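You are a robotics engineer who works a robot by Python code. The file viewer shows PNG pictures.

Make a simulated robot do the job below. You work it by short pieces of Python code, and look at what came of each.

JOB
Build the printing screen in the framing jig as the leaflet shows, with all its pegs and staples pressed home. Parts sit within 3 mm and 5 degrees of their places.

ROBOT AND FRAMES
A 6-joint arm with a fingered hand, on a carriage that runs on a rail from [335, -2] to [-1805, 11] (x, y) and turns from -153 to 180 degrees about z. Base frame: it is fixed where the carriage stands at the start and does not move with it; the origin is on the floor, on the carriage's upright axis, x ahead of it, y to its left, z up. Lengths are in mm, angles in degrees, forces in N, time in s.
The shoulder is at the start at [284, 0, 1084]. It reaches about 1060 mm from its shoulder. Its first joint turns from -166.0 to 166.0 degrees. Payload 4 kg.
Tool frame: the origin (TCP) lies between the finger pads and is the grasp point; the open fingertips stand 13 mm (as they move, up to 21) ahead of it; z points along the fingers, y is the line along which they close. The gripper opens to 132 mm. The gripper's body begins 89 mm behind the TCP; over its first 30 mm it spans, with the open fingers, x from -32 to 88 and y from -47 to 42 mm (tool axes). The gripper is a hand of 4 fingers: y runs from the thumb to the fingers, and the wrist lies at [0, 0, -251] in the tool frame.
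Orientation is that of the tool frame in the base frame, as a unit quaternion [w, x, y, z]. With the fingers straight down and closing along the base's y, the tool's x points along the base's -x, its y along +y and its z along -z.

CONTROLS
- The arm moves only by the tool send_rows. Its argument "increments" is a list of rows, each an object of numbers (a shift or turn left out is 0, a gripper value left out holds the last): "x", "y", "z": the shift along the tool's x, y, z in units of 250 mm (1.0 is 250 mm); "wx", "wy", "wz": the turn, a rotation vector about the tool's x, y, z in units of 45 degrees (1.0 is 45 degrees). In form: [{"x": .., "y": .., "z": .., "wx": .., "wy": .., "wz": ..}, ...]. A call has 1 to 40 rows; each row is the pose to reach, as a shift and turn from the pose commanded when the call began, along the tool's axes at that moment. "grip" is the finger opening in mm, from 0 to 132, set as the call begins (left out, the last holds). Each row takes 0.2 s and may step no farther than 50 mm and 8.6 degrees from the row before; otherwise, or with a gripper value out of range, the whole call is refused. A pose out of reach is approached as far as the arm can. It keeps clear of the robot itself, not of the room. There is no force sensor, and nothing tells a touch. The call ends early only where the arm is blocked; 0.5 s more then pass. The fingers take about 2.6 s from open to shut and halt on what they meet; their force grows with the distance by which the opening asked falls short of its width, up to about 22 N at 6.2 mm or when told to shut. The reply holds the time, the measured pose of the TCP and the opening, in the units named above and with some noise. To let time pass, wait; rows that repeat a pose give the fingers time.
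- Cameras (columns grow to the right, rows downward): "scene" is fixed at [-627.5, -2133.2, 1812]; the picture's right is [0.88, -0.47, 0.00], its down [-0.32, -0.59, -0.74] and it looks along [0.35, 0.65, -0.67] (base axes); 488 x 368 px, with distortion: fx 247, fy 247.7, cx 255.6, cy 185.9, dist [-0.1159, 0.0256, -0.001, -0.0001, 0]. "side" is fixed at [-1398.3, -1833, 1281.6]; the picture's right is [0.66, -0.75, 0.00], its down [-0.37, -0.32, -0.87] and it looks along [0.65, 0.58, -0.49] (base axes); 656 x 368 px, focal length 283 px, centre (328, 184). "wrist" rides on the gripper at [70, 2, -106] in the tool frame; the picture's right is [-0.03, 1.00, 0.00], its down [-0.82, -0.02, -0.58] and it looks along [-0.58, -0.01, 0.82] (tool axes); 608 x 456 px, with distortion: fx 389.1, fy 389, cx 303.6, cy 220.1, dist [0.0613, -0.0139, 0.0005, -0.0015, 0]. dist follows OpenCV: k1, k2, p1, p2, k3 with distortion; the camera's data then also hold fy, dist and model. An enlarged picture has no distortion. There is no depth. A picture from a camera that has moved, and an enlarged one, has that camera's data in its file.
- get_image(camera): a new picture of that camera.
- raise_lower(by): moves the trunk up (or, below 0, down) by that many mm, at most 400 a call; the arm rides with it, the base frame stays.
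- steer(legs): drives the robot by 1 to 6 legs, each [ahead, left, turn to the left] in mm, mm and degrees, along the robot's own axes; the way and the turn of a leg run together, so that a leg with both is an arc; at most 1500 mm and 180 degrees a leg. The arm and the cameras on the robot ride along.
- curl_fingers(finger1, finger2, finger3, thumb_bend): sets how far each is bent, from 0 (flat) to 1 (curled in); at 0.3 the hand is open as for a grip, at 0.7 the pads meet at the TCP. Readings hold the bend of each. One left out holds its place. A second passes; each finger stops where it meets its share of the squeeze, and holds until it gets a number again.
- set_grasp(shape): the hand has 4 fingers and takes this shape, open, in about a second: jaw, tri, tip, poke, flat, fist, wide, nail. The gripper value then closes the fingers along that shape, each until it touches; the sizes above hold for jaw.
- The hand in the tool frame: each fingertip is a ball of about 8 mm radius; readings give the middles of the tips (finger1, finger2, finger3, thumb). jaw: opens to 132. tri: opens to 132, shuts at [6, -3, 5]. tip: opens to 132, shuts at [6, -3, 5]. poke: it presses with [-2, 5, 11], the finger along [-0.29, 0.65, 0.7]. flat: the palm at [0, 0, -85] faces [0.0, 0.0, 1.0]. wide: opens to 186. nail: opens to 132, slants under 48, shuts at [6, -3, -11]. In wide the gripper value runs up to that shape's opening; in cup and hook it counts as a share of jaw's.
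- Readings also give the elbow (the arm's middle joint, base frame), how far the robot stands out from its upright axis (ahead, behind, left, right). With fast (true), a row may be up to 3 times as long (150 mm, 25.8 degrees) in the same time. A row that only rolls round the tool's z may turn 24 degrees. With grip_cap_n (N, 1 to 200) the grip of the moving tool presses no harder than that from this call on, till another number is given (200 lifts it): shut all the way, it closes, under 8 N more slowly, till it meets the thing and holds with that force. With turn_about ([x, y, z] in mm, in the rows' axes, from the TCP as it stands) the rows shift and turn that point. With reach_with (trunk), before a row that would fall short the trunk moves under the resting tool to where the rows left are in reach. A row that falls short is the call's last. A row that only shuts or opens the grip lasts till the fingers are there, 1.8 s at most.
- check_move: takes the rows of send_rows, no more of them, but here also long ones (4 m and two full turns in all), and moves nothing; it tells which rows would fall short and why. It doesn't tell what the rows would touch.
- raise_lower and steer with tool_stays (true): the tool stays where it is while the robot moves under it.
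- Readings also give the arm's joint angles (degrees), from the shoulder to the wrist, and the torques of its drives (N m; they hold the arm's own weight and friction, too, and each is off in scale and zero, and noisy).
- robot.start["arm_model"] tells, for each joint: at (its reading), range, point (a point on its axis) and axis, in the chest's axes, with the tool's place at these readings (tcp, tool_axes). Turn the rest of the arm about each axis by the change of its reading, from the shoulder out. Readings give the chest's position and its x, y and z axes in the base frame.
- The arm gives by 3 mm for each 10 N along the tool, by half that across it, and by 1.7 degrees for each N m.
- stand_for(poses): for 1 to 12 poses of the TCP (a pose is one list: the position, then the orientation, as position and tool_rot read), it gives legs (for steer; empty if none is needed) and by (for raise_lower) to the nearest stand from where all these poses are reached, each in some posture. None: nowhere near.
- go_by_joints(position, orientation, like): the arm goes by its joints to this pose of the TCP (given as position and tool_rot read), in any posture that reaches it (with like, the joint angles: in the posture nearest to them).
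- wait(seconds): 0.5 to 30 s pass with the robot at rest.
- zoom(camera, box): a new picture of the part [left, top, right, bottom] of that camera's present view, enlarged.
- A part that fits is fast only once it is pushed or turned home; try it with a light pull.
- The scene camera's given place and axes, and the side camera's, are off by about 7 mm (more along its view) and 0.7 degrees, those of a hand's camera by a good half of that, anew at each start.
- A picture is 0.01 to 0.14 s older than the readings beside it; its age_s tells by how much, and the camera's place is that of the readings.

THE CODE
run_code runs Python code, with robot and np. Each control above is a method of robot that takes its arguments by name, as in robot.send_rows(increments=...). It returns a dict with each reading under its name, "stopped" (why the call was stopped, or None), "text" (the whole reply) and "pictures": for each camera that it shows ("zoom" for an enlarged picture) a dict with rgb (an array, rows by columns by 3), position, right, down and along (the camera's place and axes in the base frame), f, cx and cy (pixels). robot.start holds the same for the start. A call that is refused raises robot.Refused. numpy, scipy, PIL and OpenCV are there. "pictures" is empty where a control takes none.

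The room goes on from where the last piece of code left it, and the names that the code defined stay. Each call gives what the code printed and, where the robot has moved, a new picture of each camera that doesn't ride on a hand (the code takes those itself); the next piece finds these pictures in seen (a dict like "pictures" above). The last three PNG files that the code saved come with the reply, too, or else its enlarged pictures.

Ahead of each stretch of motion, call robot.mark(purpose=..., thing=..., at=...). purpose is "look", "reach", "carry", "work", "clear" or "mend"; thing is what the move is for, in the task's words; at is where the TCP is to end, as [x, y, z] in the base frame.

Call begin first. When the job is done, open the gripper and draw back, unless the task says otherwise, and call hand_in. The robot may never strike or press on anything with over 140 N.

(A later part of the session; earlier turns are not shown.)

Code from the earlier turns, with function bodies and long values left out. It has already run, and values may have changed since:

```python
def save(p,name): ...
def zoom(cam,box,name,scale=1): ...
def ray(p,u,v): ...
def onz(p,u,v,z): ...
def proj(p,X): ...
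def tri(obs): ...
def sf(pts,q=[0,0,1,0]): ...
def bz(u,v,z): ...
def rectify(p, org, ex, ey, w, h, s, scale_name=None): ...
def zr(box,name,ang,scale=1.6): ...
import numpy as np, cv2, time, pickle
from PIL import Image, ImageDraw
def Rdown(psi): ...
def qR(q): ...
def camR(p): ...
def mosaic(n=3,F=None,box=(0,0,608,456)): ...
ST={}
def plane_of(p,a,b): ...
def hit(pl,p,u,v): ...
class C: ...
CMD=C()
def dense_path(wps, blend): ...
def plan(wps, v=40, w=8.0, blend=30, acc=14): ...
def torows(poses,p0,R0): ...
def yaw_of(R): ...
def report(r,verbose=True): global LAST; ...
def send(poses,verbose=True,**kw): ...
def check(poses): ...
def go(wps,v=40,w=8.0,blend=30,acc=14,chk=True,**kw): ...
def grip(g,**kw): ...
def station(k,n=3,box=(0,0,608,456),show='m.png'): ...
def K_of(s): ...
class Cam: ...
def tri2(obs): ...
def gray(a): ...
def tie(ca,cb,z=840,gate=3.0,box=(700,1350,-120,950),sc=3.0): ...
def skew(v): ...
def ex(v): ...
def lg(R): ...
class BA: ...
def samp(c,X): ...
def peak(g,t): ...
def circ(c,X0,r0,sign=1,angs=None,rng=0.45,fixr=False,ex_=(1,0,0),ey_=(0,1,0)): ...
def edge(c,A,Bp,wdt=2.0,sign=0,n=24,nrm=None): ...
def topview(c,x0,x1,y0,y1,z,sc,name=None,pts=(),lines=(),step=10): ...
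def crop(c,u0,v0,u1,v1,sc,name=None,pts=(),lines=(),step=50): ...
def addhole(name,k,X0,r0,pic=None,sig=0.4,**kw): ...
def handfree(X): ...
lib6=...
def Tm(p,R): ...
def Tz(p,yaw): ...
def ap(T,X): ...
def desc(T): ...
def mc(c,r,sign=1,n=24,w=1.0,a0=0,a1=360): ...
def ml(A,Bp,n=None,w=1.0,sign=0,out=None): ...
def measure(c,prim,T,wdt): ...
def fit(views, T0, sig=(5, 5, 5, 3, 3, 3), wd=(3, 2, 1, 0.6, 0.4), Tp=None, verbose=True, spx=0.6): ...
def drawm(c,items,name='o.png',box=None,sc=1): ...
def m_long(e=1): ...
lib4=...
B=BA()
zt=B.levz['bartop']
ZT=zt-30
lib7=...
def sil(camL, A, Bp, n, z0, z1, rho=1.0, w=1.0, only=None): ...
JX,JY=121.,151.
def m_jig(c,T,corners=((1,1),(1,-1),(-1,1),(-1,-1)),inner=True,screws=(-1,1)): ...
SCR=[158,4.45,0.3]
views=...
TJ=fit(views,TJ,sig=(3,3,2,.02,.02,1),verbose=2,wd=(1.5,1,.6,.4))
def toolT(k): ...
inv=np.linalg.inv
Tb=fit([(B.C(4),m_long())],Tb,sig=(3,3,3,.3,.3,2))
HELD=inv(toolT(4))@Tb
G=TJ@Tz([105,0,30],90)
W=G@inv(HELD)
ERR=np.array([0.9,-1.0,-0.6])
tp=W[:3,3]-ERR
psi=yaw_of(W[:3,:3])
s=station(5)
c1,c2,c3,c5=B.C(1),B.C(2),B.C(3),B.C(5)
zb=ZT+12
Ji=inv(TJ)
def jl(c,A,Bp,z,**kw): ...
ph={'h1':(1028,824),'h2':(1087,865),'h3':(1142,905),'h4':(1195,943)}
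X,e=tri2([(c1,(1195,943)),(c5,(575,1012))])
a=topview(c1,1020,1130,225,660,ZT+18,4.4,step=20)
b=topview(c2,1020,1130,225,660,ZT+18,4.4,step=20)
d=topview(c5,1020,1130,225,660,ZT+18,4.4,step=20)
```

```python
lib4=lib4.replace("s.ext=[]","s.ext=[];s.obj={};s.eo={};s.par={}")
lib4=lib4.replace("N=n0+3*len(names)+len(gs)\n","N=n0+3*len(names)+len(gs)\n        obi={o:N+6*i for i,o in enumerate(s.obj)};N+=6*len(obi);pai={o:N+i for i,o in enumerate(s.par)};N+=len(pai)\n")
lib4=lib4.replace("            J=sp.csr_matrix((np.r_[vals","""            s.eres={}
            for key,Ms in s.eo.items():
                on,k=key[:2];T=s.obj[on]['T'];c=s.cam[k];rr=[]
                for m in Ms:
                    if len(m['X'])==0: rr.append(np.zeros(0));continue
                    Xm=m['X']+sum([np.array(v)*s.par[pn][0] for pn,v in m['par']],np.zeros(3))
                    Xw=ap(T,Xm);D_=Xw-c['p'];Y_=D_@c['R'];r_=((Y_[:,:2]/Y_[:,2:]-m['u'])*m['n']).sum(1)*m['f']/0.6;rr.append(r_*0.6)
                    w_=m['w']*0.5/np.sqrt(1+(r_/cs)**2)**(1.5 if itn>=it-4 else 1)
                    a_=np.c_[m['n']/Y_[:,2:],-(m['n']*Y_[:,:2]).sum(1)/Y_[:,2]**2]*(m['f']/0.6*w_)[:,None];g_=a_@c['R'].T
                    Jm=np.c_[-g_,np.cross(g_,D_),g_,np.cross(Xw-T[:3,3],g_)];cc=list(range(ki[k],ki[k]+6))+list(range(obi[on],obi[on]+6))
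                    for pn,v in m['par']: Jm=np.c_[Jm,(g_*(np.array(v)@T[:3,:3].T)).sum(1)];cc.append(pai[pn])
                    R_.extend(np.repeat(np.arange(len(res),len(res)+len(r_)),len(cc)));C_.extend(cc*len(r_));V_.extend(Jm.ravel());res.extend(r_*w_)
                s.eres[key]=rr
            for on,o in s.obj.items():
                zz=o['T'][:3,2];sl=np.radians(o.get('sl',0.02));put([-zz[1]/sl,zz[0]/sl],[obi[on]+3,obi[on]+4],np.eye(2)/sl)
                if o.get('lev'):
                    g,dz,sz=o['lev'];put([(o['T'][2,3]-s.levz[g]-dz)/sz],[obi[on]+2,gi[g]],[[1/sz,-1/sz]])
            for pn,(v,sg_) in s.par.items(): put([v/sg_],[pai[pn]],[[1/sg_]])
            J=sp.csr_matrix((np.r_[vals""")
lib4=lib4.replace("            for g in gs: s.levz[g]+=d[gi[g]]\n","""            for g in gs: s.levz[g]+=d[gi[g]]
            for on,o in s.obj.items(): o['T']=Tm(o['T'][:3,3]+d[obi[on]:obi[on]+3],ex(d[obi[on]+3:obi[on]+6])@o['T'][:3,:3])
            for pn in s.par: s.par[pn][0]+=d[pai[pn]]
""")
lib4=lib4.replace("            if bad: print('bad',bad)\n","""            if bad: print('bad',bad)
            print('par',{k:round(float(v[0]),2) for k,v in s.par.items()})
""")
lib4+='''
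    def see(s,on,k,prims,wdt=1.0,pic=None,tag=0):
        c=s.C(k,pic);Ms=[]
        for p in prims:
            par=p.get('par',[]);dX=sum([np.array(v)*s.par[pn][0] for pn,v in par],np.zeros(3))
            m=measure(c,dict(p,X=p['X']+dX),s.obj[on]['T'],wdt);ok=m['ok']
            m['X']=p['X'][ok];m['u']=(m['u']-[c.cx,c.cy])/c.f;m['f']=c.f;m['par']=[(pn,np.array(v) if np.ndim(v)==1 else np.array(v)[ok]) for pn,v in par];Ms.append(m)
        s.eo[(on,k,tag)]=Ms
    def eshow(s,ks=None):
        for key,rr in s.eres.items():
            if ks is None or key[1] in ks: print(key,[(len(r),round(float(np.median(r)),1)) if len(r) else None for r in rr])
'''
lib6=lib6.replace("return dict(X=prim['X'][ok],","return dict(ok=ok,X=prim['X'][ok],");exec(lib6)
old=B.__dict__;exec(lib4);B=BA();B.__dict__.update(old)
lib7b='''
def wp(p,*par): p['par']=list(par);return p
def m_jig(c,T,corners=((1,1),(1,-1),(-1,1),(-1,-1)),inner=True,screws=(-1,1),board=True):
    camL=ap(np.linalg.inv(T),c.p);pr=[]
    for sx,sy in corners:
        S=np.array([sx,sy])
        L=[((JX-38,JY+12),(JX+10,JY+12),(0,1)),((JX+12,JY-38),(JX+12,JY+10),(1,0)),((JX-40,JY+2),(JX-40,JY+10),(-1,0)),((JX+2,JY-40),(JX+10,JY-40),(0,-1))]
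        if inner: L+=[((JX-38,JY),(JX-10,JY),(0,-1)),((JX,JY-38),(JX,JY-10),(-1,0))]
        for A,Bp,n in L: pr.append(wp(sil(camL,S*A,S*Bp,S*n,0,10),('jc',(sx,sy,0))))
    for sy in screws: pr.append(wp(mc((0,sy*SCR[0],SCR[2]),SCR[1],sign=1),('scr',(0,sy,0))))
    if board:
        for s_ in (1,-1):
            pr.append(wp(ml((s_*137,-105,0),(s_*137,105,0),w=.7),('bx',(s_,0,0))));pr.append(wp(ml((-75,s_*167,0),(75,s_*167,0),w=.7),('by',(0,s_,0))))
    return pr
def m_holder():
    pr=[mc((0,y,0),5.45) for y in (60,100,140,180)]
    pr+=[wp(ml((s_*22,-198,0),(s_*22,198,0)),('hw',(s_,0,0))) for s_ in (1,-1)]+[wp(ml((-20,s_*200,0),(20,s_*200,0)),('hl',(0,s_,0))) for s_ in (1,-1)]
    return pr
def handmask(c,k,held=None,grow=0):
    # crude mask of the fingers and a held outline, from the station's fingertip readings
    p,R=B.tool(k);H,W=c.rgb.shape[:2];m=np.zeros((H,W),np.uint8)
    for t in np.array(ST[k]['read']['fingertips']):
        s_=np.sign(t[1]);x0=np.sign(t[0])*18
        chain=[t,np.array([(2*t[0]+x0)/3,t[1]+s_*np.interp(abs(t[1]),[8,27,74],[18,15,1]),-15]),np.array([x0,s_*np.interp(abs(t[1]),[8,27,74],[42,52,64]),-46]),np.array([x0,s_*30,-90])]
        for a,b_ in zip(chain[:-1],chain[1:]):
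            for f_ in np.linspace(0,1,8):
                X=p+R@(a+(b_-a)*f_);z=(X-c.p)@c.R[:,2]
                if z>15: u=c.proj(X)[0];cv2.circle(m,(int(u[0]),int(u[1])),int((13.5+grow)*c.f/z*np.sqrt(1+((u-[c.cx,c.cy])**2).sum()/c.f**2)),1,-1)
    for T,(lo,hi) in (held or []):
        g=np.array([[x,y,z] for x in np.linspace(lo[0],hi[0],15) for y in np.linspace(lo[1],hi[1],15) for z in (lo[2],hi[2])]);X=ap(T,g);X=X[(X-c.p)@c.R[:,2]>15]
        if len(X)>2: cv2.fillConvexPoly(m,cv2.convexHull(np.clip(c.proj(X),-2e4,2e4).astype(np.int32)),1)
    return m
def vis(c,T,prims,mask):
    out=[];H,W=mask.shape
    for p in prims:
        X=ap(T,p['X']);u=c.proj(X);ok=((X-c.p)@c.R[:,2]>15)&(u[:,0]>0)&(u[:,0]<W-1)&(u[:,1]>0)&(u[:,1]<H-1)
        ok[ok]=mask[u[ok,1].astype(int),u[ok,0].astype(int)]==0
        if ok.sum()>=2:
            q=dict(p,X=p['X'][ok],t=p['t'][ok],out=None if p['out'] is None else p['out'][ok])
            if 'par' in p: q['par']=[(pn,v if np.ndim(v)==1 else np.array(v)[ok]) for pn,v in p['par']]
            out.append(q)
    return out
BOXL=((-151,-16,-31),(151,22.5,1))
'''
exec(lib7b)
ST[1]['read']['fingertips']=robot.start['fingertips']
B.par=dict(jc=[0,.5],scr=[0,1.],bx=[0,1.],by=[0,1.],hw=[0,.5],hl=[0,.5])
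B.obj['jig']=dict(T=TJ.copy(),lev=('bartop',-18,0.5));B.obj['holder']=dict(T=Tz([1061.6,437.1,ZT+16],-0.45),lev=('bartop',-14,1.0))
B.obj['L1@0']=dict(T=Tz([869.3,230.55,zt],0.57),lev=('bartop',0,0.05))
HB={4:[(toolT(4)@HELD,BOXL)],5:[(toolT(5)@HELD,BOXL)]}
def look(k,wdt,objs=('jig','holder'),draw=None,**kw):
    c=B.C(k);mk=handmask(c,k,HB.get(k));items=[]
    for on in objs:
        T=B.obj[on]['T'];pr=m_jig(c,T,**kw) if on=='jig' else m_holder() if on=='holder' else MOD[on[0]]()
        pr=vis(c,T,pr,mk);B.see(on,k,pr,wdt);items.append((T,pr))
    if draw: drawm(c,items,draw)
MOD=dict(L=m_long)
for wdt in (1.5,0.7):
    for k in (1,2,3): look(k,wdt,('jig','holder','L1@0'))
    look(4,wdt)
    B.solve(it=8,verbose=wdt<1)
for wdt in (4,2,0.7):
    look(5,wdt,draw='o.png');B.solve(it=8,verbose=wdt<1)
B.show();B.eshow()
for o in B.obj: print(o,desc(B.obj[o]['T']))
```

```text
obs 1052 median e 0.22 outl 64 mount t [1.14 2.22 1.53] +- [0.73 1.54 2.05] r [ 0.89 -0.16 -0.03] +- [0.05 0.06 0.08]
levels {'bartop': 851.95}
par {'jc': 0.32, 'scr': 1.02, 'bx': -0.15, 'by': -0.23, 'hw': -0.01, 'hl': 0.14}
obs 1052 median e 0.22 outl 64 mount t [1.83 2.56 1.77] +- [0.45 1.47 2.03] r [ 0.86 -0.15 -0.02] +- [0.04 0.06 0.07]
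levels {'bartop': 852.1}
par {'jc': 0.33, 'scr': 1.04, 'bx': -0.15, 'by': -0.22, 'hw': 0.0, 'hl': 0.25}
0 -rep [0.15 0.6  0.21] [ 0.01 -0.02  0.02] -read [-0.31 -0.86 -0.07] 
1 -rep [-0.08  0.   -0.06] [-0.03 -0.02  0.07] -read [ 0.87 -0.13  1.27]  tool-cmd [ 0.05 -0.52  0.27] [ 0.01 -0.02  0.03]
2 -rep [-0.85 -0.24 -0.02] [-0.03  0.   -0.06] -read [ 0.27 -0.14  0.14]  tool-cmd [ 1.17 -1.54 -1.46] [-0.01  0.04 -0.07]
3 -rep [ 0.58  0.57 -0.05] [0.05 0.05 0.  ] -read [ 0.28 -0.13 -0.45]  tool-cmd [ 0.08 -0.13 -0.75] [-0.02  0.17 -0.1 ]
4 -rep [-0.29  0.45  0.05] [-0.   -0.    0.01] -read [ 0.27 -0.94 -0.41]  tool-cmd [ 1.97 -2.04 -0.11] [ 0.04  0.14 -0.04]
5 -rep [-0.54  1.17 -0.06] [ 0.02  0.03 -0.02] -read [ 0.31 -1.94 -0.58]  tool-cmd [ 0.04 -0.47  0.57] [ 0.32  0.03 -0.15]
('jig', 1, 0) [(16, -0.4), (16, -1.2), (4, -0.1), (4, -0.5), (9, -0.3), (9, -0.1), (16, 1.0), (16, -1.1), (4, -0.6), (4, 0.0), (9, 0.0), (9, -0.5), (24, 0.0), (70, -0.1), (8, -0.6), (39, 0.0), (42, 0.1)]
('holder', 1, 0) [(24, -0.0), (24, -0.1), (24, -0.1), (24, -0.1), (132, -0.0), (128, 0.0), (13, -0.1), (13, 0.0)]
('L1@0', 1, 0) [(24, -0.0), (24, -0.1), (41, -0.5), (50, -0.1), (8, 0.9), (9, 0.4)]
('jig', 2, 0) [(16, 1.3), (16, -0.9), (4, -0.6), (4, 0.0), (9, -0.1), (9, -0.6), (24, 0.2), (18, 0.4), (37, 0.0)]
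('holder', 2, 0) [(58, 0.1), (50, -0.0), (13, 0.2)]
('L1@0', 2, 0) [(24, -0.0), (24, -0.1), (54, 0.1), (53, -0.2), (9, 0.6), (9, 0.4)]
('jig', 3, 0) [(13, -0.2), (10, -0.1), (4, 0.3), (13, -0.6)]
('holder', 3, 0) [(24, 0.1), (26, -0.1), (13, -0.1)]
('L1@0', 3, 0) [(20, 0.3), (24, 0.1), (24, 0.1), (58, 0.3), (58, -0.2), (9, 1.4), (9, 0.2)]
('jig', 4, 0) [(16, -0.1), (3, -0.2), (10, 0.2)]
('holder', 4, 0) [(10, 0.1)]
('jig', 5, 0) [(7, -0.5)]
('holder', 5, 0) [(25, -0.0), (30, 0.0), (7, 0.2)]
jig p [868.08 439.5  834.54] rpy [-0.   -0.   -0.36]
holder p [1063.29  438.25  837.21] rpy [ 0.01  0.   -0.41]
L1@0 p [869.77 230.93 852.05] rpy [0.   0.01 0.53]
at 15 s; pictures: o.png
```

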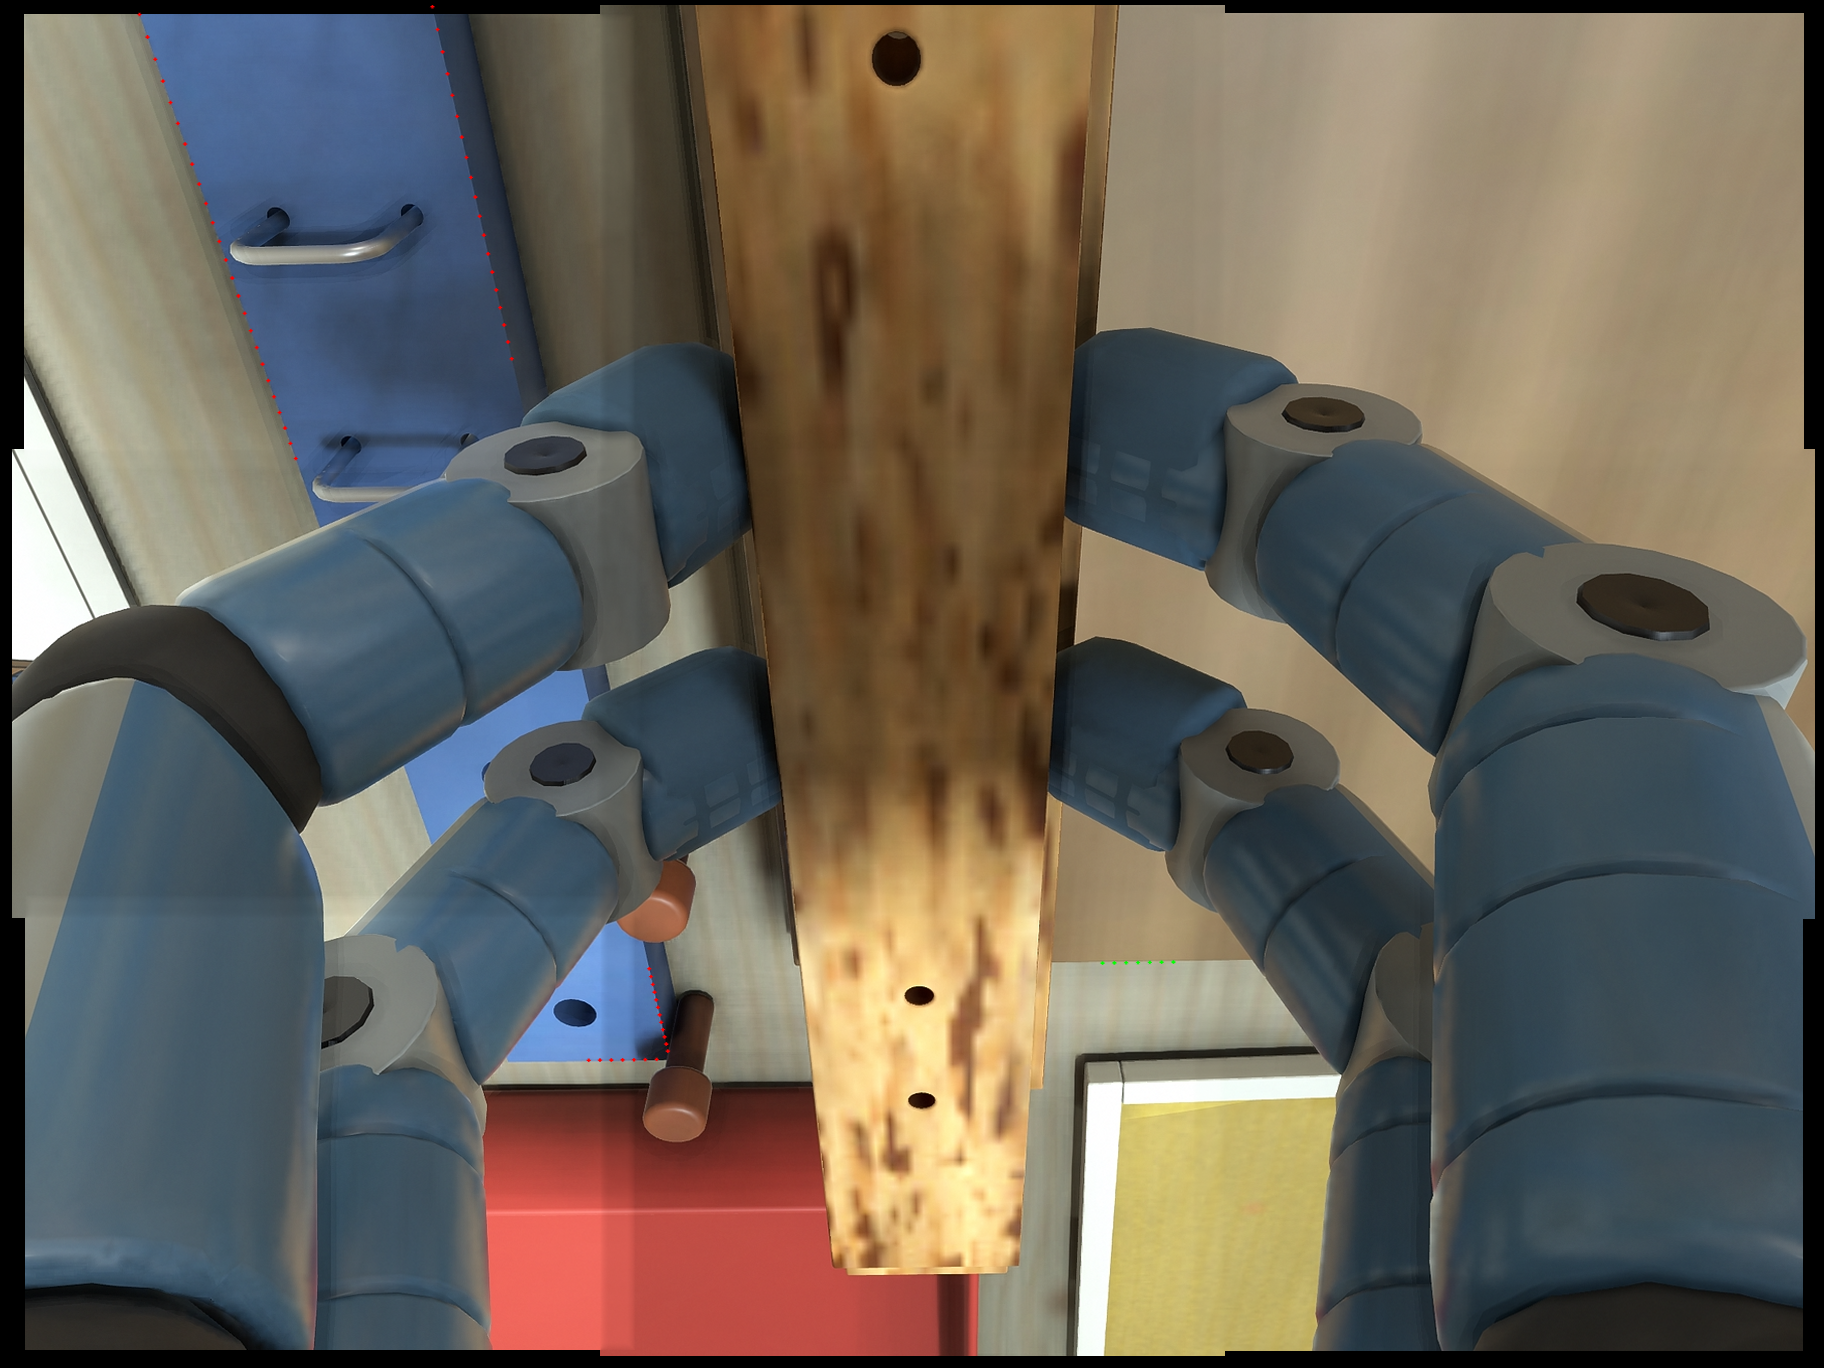

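```python
def cmdT(): return Tm(CMD.p,CMD.R)
def heldfit(k,prims,box,sig=(2,2,2,.4,1,1),verbose=True,wd=(2,1,.6,.4)):
    global HELD
    c=B.C(k);T0=toolT(k)@HELD
    T=fit([(c,prims)],T0,sig=sig,verbose=verbose,wd=wd);HELD=inv(toolT(k))@T;HB[k]=[(T,box)];return T
def rel(T,G):
    D=inv(G)@T;return 'off %s deg %s'%((T[:3,3]-G[:3,3]).round(2),np.degrees(lg(T[:3,:3]@G[:3,:3].T)).round(2))
def aim(T,G,dz=0,rot=(1,1,1)):
    # new command that takes the held thing from T to G(+dz)
    rv=lg(G[:3,:3]@T[:3,:3].T)*np.array(rot);D=ex(rv)
    return G[:3,3]+[0,0,dz]+D@(CMD.p-T[:3,3]),D@CMD.R
HELD=inv(toolT(4))@fit([(B.C(4),m_long())],toolT(4)@HELD,sig=(3,3,3,.3,.3,2))
T=heldfit(5,m_long(),BOXL);print(desc(HELD))
TJ=B.obj['jig']['T'];G=TJ@Tz([105.3,0,30],90);print(rel(T,G))
p,R=aim(T,G,14,rot=(.5,0,1));print(p,yaw_of(R))
r=go([(p,R)],v=16)
s=station(6);B.add_station(6,s);HB[6]=[(toolT(6)@HELD,BOXL)]
for wdt in (2.5,0.7):
    look(6,wdt,draw='m.png');B.solve(it=8,verbose=wdt<1)
B.show([5,6]);B.eshow([6])
T=heldfit(6,m_long(),BOXL);TJ=B.obj['jig']['T'];G=TJ@Tz([105.3,0,30],90);print(rel(T,G))
```

```text
p [870.66 229.97 851.63] rpy [ 0.28 -0.06  0.33] | n 208 med px 0.23 inl 0.95 sd [0.03 0.01 0.07 0.26 0.05 0.01]
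p [971.09 439.22 935.45] rpy [ 0.53 -0.56 89.39] | n 205 med px 0.43 inl 0.92 sd [0.02 0.03 0.08 0.06 0.48 0.01]
p [ 0.    1.11 -6.33] rpy [-179.5     0.25 -179.64]
off [-2.29  0.39 70.9 ] deg [ 0.57  0.52 -0.24]
[974.45 439.31 871.65] 90.15255673414977
t 17.0 cmd [974.5 439.3 871.7] yaw 90.15 | dp [-1.  -0.6 -4.1] dr [ 0.12 -0.   -0.15] | w 24.5 stopped None chest [510.5, 194.8, 1083.5] 
   tips [[18.5, 20.7, 5.4], [-17.8, 20.6, 5.2], [-17.9, -18.4, 3.4], [17.9, -17.8, 5.4]] 
   q [15.2, 35.4, 0.0, 110.0, -0.3, 34.8, -151.8] tau [-1.01, -23.05, -0.1, -6.25, -0.08, -0.03, 0.12]
cam in cmd tool [  70.23    1.74 -104.3 ] [-0.06 -0.04  0.01]
obs 1052 median e 0.22 outl 64 mount t [1.64 2.56 1.71] +- [0.37 1.46 2.02] r [ 0.84 -0.15 -0.04] +- [0.04 0.05 0.07]
levels {'bartop': 852.04}
par {'jc': 0.48, 'scr': 1.25, 'bx': -0.11, 'by': -0.01, 'hw': 0.02, 'hl': 0.33}
5 -rep [-0.71  1.1  -0.11] [ 0.    0.04 -0.01] -read [ 0.11 -2.05 -0.64]  tool-cmd [-0.15 -0.58  0.51] [ 0.3   0.03 -0.14]
6 -rep [ 0.01  0.08 -0.23] [ 0.03  0.01 -0.  ] -read [0.62 0.29 2.01]  tool-cmd [-0.33 -0.33 -2.04] [ 0.07  0.07 -0.02]
('jig', 6, 0) [(2, -1.8), (16, -0.8), (21, 0.6), (13, -0.3)]
('holder', 6, 0) [(6, -0.1), (32, 0.2), (3, 0.6)]
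p [973.2  439.02 876.06] rpy [ 0.27 -0.   89.78] | n 208 med px 0.27 inl 0.92 sd [0.02 0.03 0.08 0.05 0.45 0.01]
off [-0.27  0.18 11.7 ] deg [0.02 0.27 0.17]
at 17 s; pictures: scene, side, m.png
```

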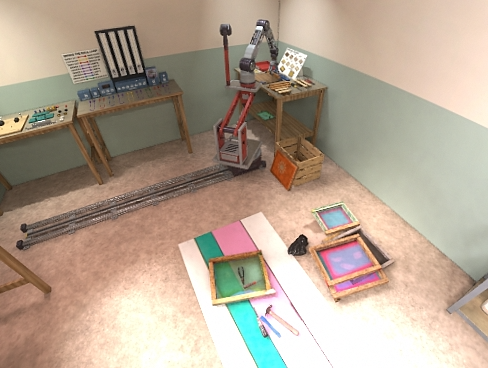

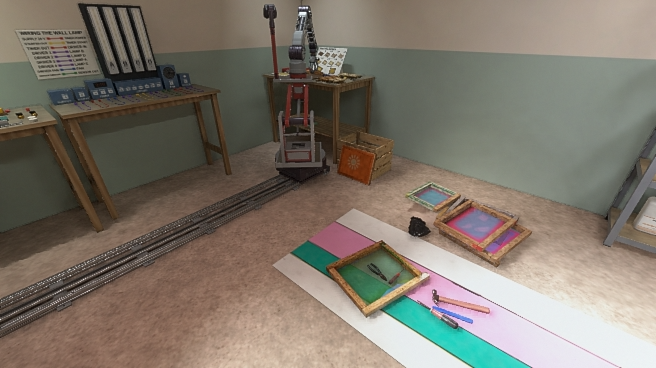

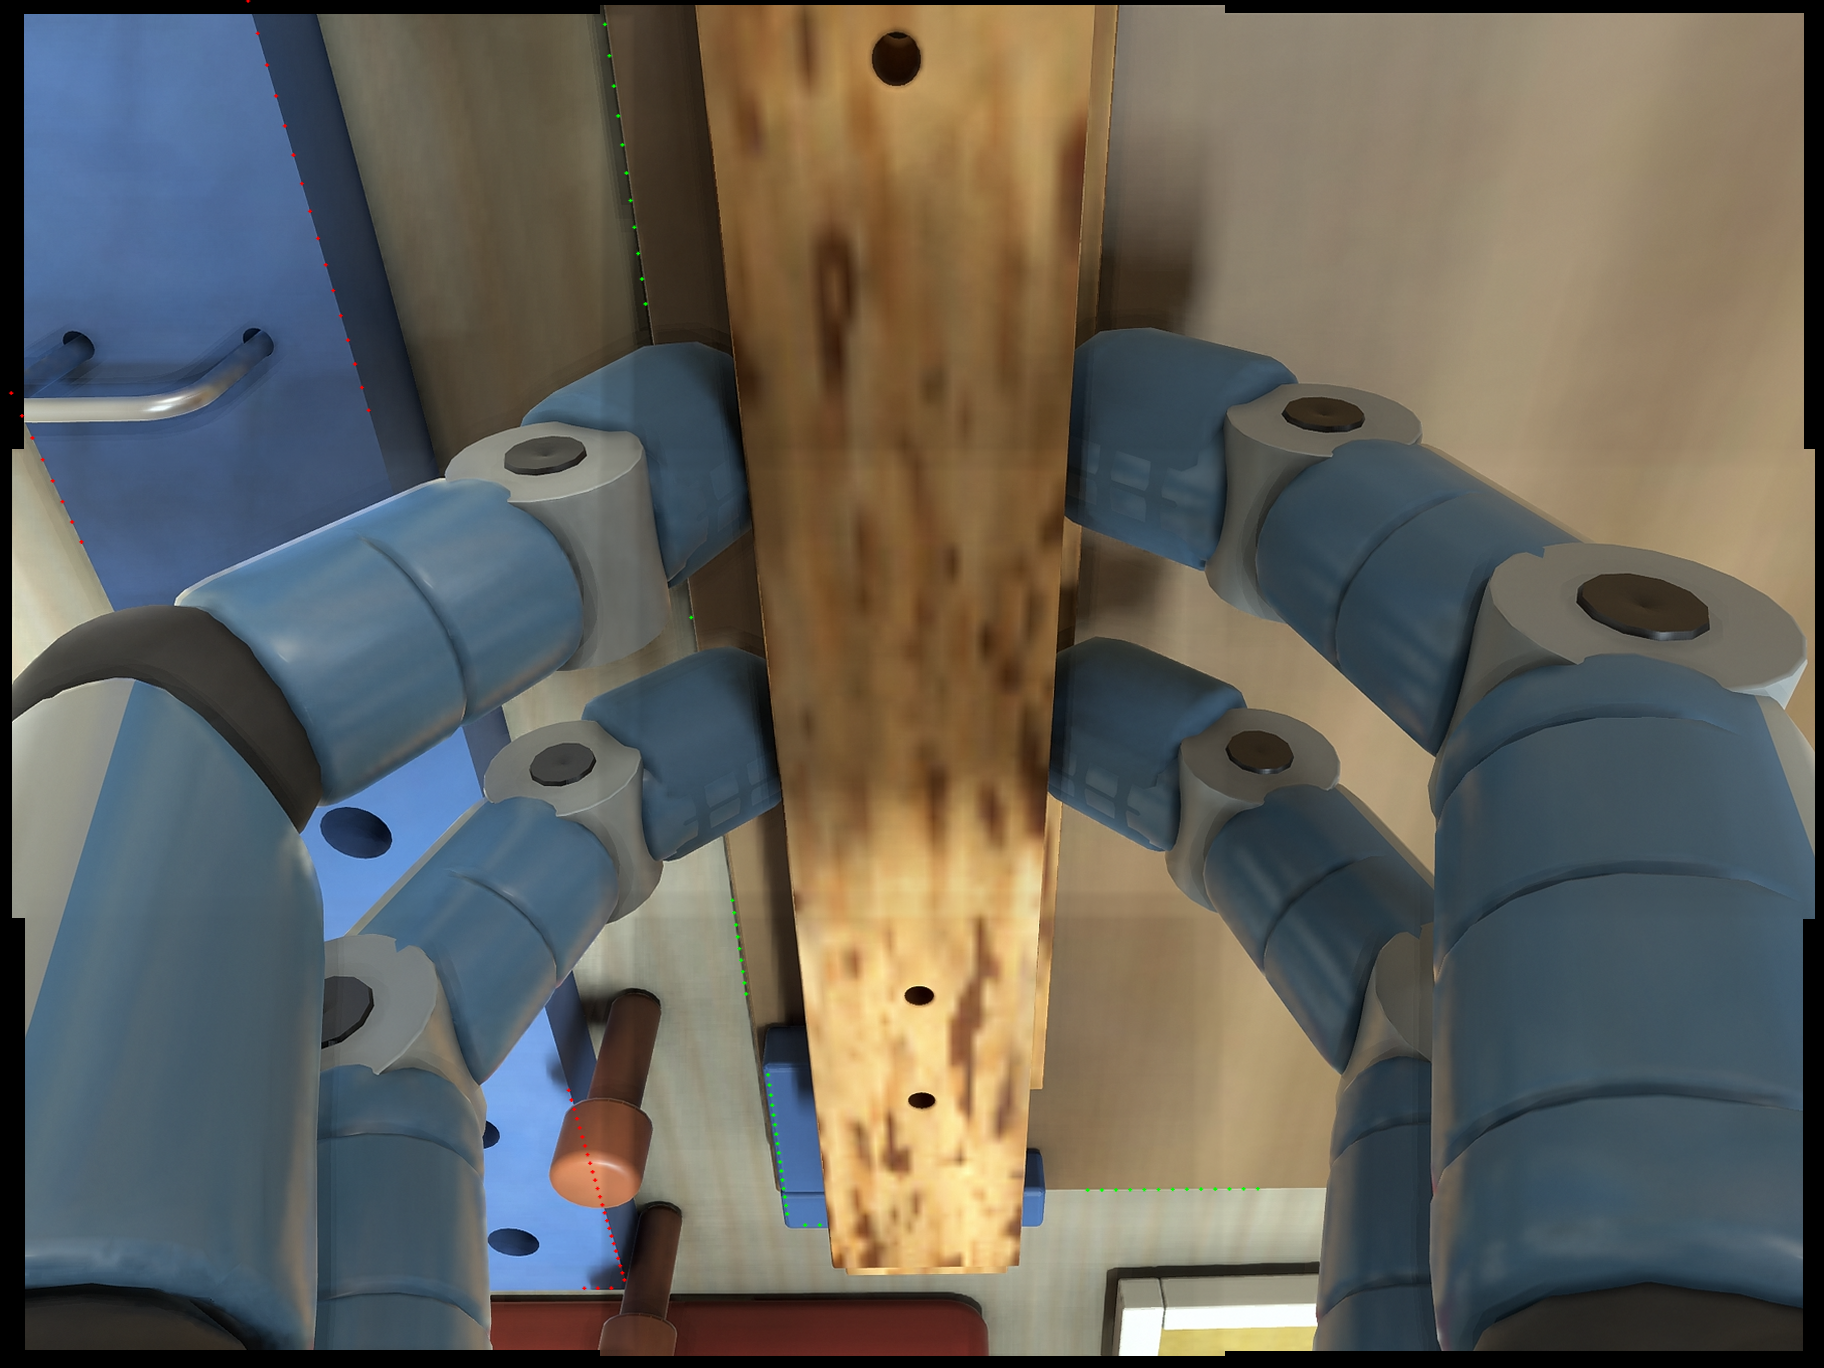

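```python
print(desc(HELD))
p,R=aim(T,G,-1.8,rot=(0,0,1))
r=go([(p,R)],v=4)
s=station(7,show=None);B.add_station(7,s);HB[7]=[(toolT(7)@HELD,BOXL)]
for wdt in (2.5,0.7):
    look(7,wdt,draw='m.png');B.solve(it=8,verbose=wdt<1)
B.show([6,7]);B.eshow([7])
T=heldfit(7,m_long(),BOXL);TJ=B.obj['jig']['T'];G=TJ@Tz([105.3,0,30],90);print(rel(T,G),desc(HELD))
```

```text
p [-0.01  0.93 -6.45] rpy [-179.8     0.21 -179.65]
t 18.1 cmd [974.7 439.1 858.2] yaw 89.98 | dp [-0.9  0.7 -1.5] dr [ 0.12 -0.    0.02] | w 24.5 stopped None chest [510.5, 194.8, 1083.6] 
   tips [[18.5, 20.7, 5.4], [-17.8, 20.6, 5.2], [-17.9, -18.4, 3.4], [17.9, -17.8, 5.4]] 
   q [15.2, 36.6, 0.0, 110.1, -0.3, 33.4, -151.8] tau [-0.91, -22.43, 0.14, -6.08, -0.03, -0.02, 0.07]
cam in cmd tool [  70.15    1.7  -105.4 ] [-0.02 -0.08 -0.11]
obs 1052 median e 0.22 outl 64 mount t [1.45 2.63 1.7 ] +- [0.34 1.45 2.02] r [ 0.83 -0.16 -0.04] +- [0.04 0.05 0.07]
levels {'bartop': 852.07}
par {'jc': 0.54, 'scr': 1.36, 'bx': -0.15, 'by': 0.08, 'hw': 0.02, 'hl': 0.36}
6 -rep [-0.05  0.04 -0.34] [ 0.03  0.01 -0.03] -read [0.58 0.24 1.9 ]  tool-cmd [-0.37 -0.37 -2.16] [ 0.07  0.07 -0.04]
7 -rep [-0.02  0.57  0.01] [ 0.03 -0.01  0.01] -read [ 0.53 -0.35  0.8 ]  tool-cmd [-0.4   0.33 -0.65] [0.11 0.01 0.12]
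('jig', 7, 0) [(2, -2.3), (16, -0.6), (2, -0.6), (23, 0.3), (12, 0.0)]
('holder', 7, 0) [(2, -1.9), (31, 0.0)]
p [973.66 439.54 864.02] rpy [ 0.14 -0.08 89.75] | n 208 med px 0.28 inl 0.94 sd [0.02 0.03 0.07 0.05 0.45 0.01]
off [ 0.04  0.86 -0.33] deg [0.1  0.14 0.15] p [-0.07  0.67 -6.52] rpy [-179.87    0.25 -179.64]
at 18 s; pictures: scene, side, m.png
```

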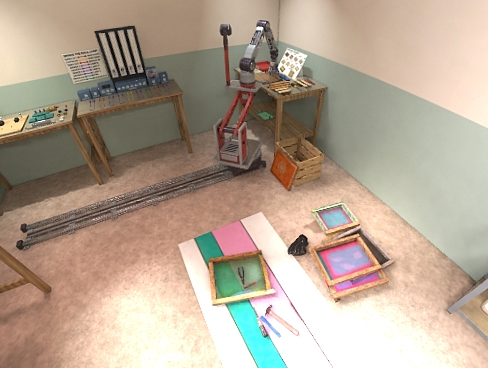

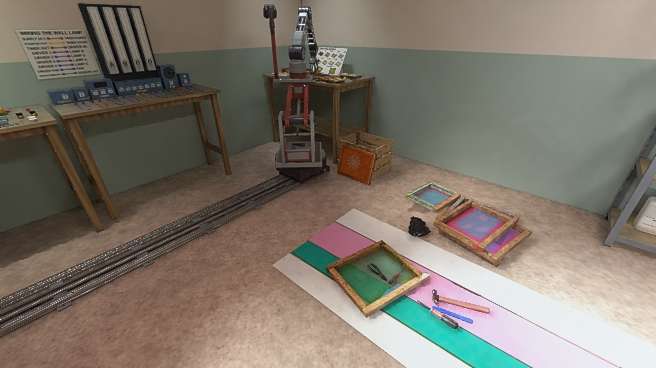

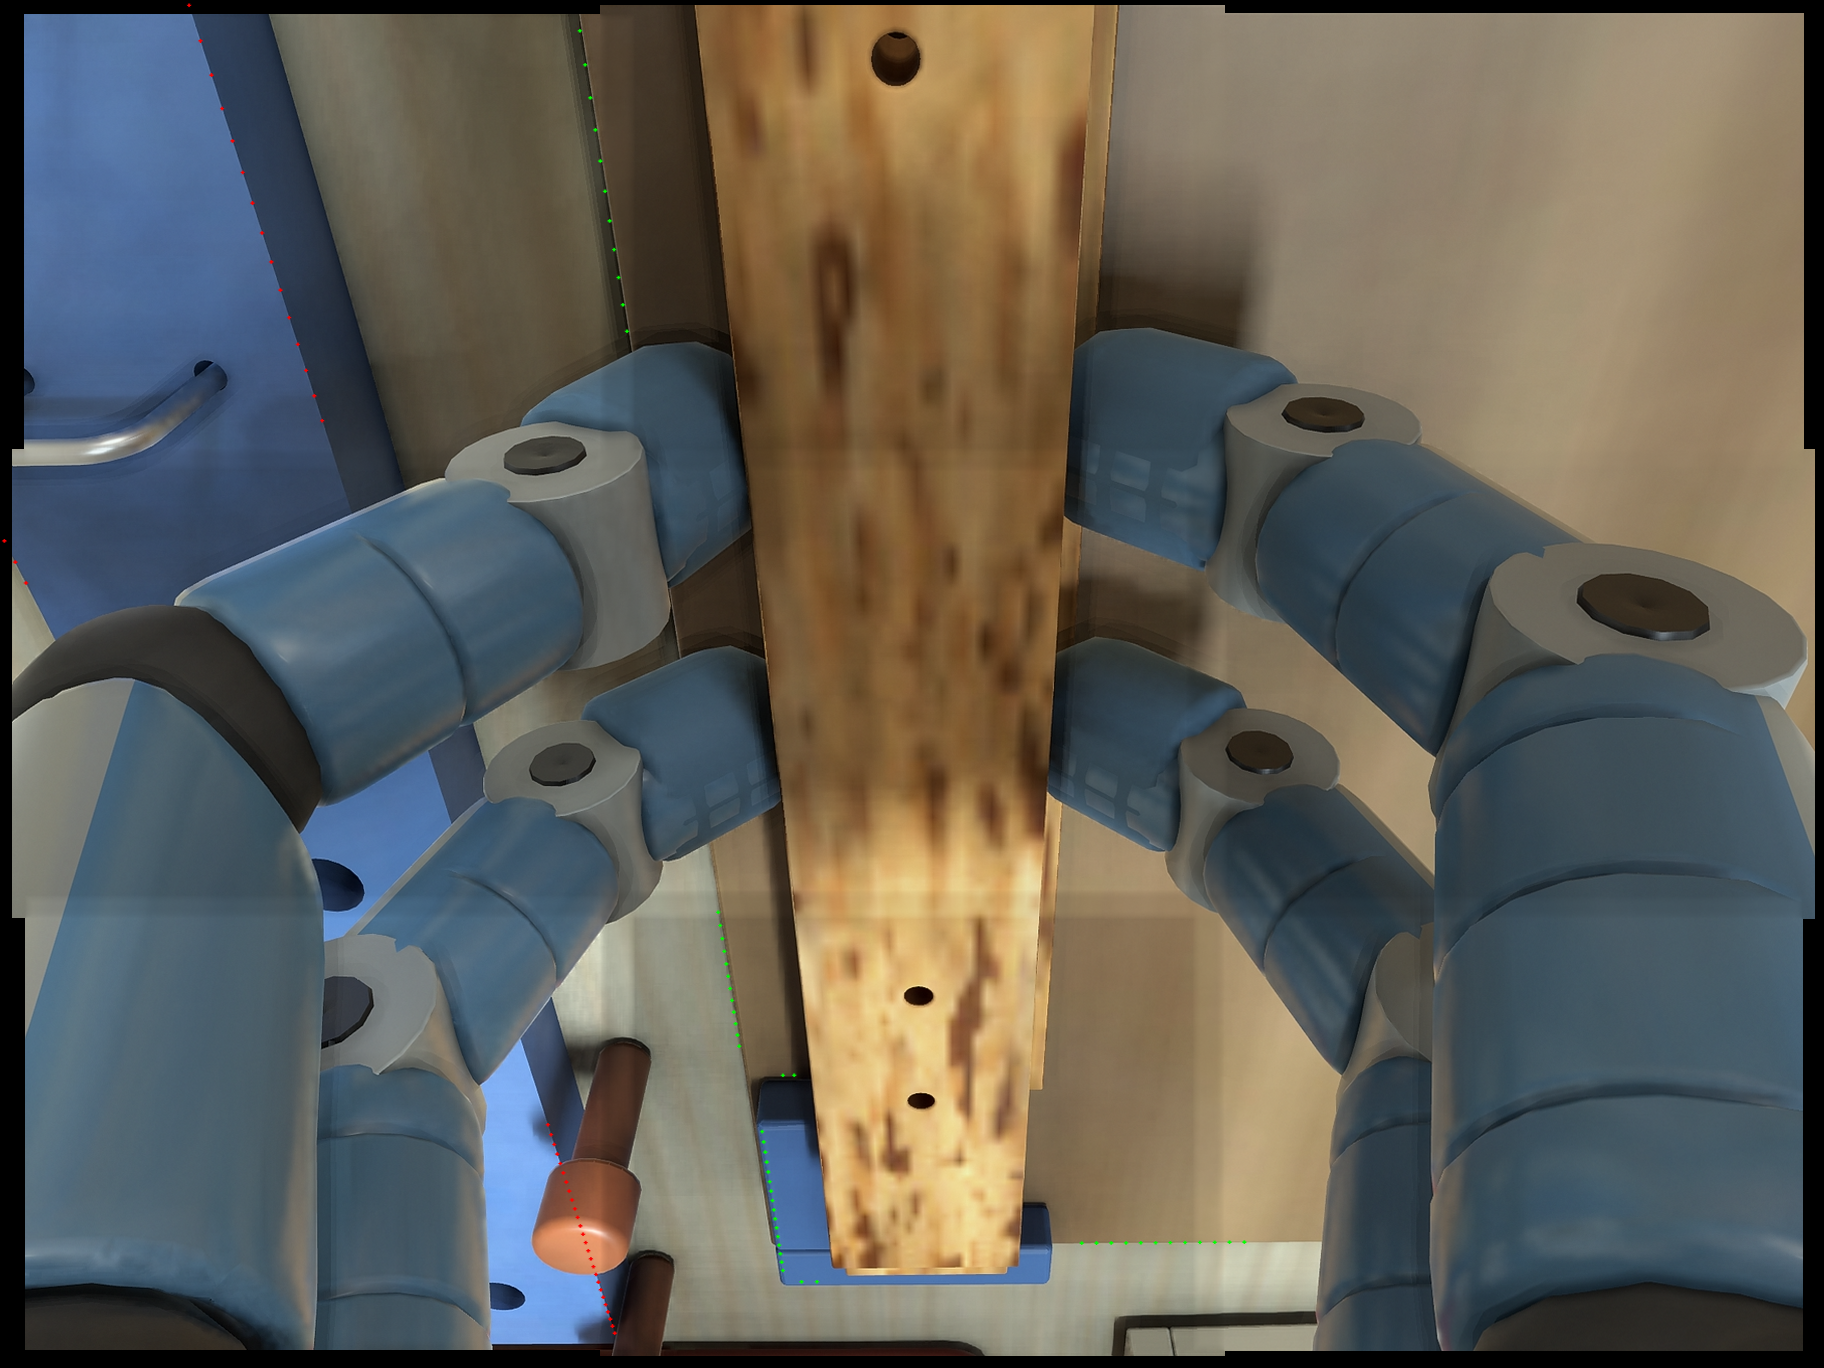

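```python
lib7b=lib7b.replace("        for A,Bp,n in L: pr.append(wp(sil(camL,S*A,S*Bp,S*n,0,10),('jc',(sx,sy,0))))","        for i_,(A,Bp,n) in enumerate(L): pr.append(wp(sil(camL,S*A,S*Bp,S*n,0,10),('jc',(sx,sy,0)),*([('je',(sx*n[0],sy*n[1],0))] if i_ in (2,3) else [])))")
exec(lib7b);B.par['je']=[0,.7]
def m_short(): return [mc((s,0,0),1.9) for s in (-11,11)]+[mc((s,0,0),5.4) for s in (-105,105)]+[ml((-119,y,0),(119,y,0)) for y in (-15,15)]+[ml((x,-14,0),(x,14,0),w=.7) for x in (-120,120)]
MOD['S']=m_short
zt=B.levz['bartop']
B.obj['L2@0']=dict(T=Tz([B.pts['b2b'][0]-54,B.pts['b2b'][1]+0.3,zt],-0.35),lev=('bartop',0,0.05))
c=B.C(2)
for n,uv in (('S1@0',(369,138)),('S2@0',(88,75))):
    X=c.onz(uv,zt);T=fit([(c,vis(c,Tz(X,0),m_short(),handmask(c,2)))],Tz(X,0),sig=(3,3,.1,.05,.05,2),verbose=2);B.obj[n]=dict(T=T,lev=('bartop',0,0.05))
for wdt in (1.2,.7):
    for k in (1,2,3): look(k,wdt,('jig','holder','L2@0')+(('S1@0','S2@0') if k==2 else ()))
    for k in (4,5,6,7): look(k,wdt)
    B.solve(it=8,verbose=wdt<1)
for o in B.obj: print(o,desc(B.obj[o]['T']))
T2=B.obj['L2@0']['T']
robot.mark(purpose='clear',thing='first long frame bar',at=list((CMD.p+[0,0,50]).round(1)))
r=grip(45)
tp=ap(T2,[0,4.5,-2])-[0.5,-0.8,-0.7];psi=np.degrees(np.arctan2(T2[1,0],T2[0,0]))
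robot.mark(purpose='reach',thing='second long frame bar',at=list(tp.round(1)))
r=go([(CMD.p+[0,0,65],CMD.R),([905,270,950],Rdown(30)),(tp+[0,0,70],Rdown(psi)),(tp+[0,0,22],Rdown(psi))],v=[22,38,30,14],blend=30)
s=station(8);B.add_station(8,s)
```

```text
p [851.06 110.12 852.02] rpy [ 0.02  0.01 -0.41] | n 177 med px 0.39 inl 1.00 sd [0.05 0.06 0.1  0.05 0.05 0.05]
   per prim [(24, -0.0), (24, -0.0), (24, -1.0), (48, 0.4), (48, -0.4), (9, 0.4)]
p [836.47  51.93 852.05] rpy [ 0.01  0.   -0.13] | n 83 med px 0.22 inl 1.00 sd [0.06 0.08 0.1  0.05 0.05 0.09]
   per prim [(16, -0.0), (24, 0.0), (16, 0.5), (24, -0.5), (3, 0.9)]
obs 1052 median e 0.22 outl 65 mount t [1.54 2.68 1.76] +- [0.33 1.45 2.02] r [ 0.88 -0.2  -0.03] +- [0.04 0.05 0.07]
levels {'bartop': 851.86}
par {'jc': 0.5, 'scr': 1.29, 'bx': -0.3, 'by': -0.0, 'hw': 0.03, 'hl': 0.4, 'je': 0.26}
jig p [868.47 439.31 834.04] rpy [-0.02 -0.01 -0.44]
holder p [1063.5   437.85  836.84] rpy [ 0.01  0.   -0.38]
L1@0 p [869.89 230.41 851.82] rpy [0.   0.01 0.52]
L2@0 p [881.36 166.74 851.84] rpy [ 0.    0.   -0.43]
S1@0 p [850.92 109.86 851.85] rpy [ 0.    0.   -0.41]
S2@0 p [836.3   51.53 851.85] rpy [ 0.    0.   -0.11]
t 19.4 cmd [974.7 439.1 858.2] yaw 89.98 | dp [-0.9  0.7 -1.5] dr [ 0.12 -0.    0.02] | w 45.8 stopped None chest [510.5, 194.8, 1083.5] 
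   tips [[17.8, 31.5, 5.1], [-18.1, 30.3, 5.2], [-17.5, -30.1, 5.1], [18.3, -28.9, 5.4]] 
   q [15.2, 36.6, 0.0, 110.1, -0.3, 33.4, -151.8] tau [-1.02, -22.33, -0.04, -5.87, -0.09, 0.12, 0.07]
t 23.4 cmd [880.9 172.  872.5] yaw -0.43 | dp [0.4 0.4 0.1] dr [0.12 0.23 0.2 ] | w 45.7 stopped None chest [510.5, 194.8, 1083.5] 
   tips [[17.8, 31.5, 5.1], [-18.1, 30.3, 5.2], [-17.5, -30.1, 5.1], [18.3, -28.9, 5.4]] 
   q [46.7, 22.7, 0.0, 136.3, 0.4, 21.2, -93.5] tau [-1.05, -15.72, 0.05, -4.12, -0.13, 0.06, 0.12]
cam in cmd tool [  68.39   -0.25 -105.76] [-0.33  0.2  -0.14]
at 23 s; pictures: scene, side, m.png
```

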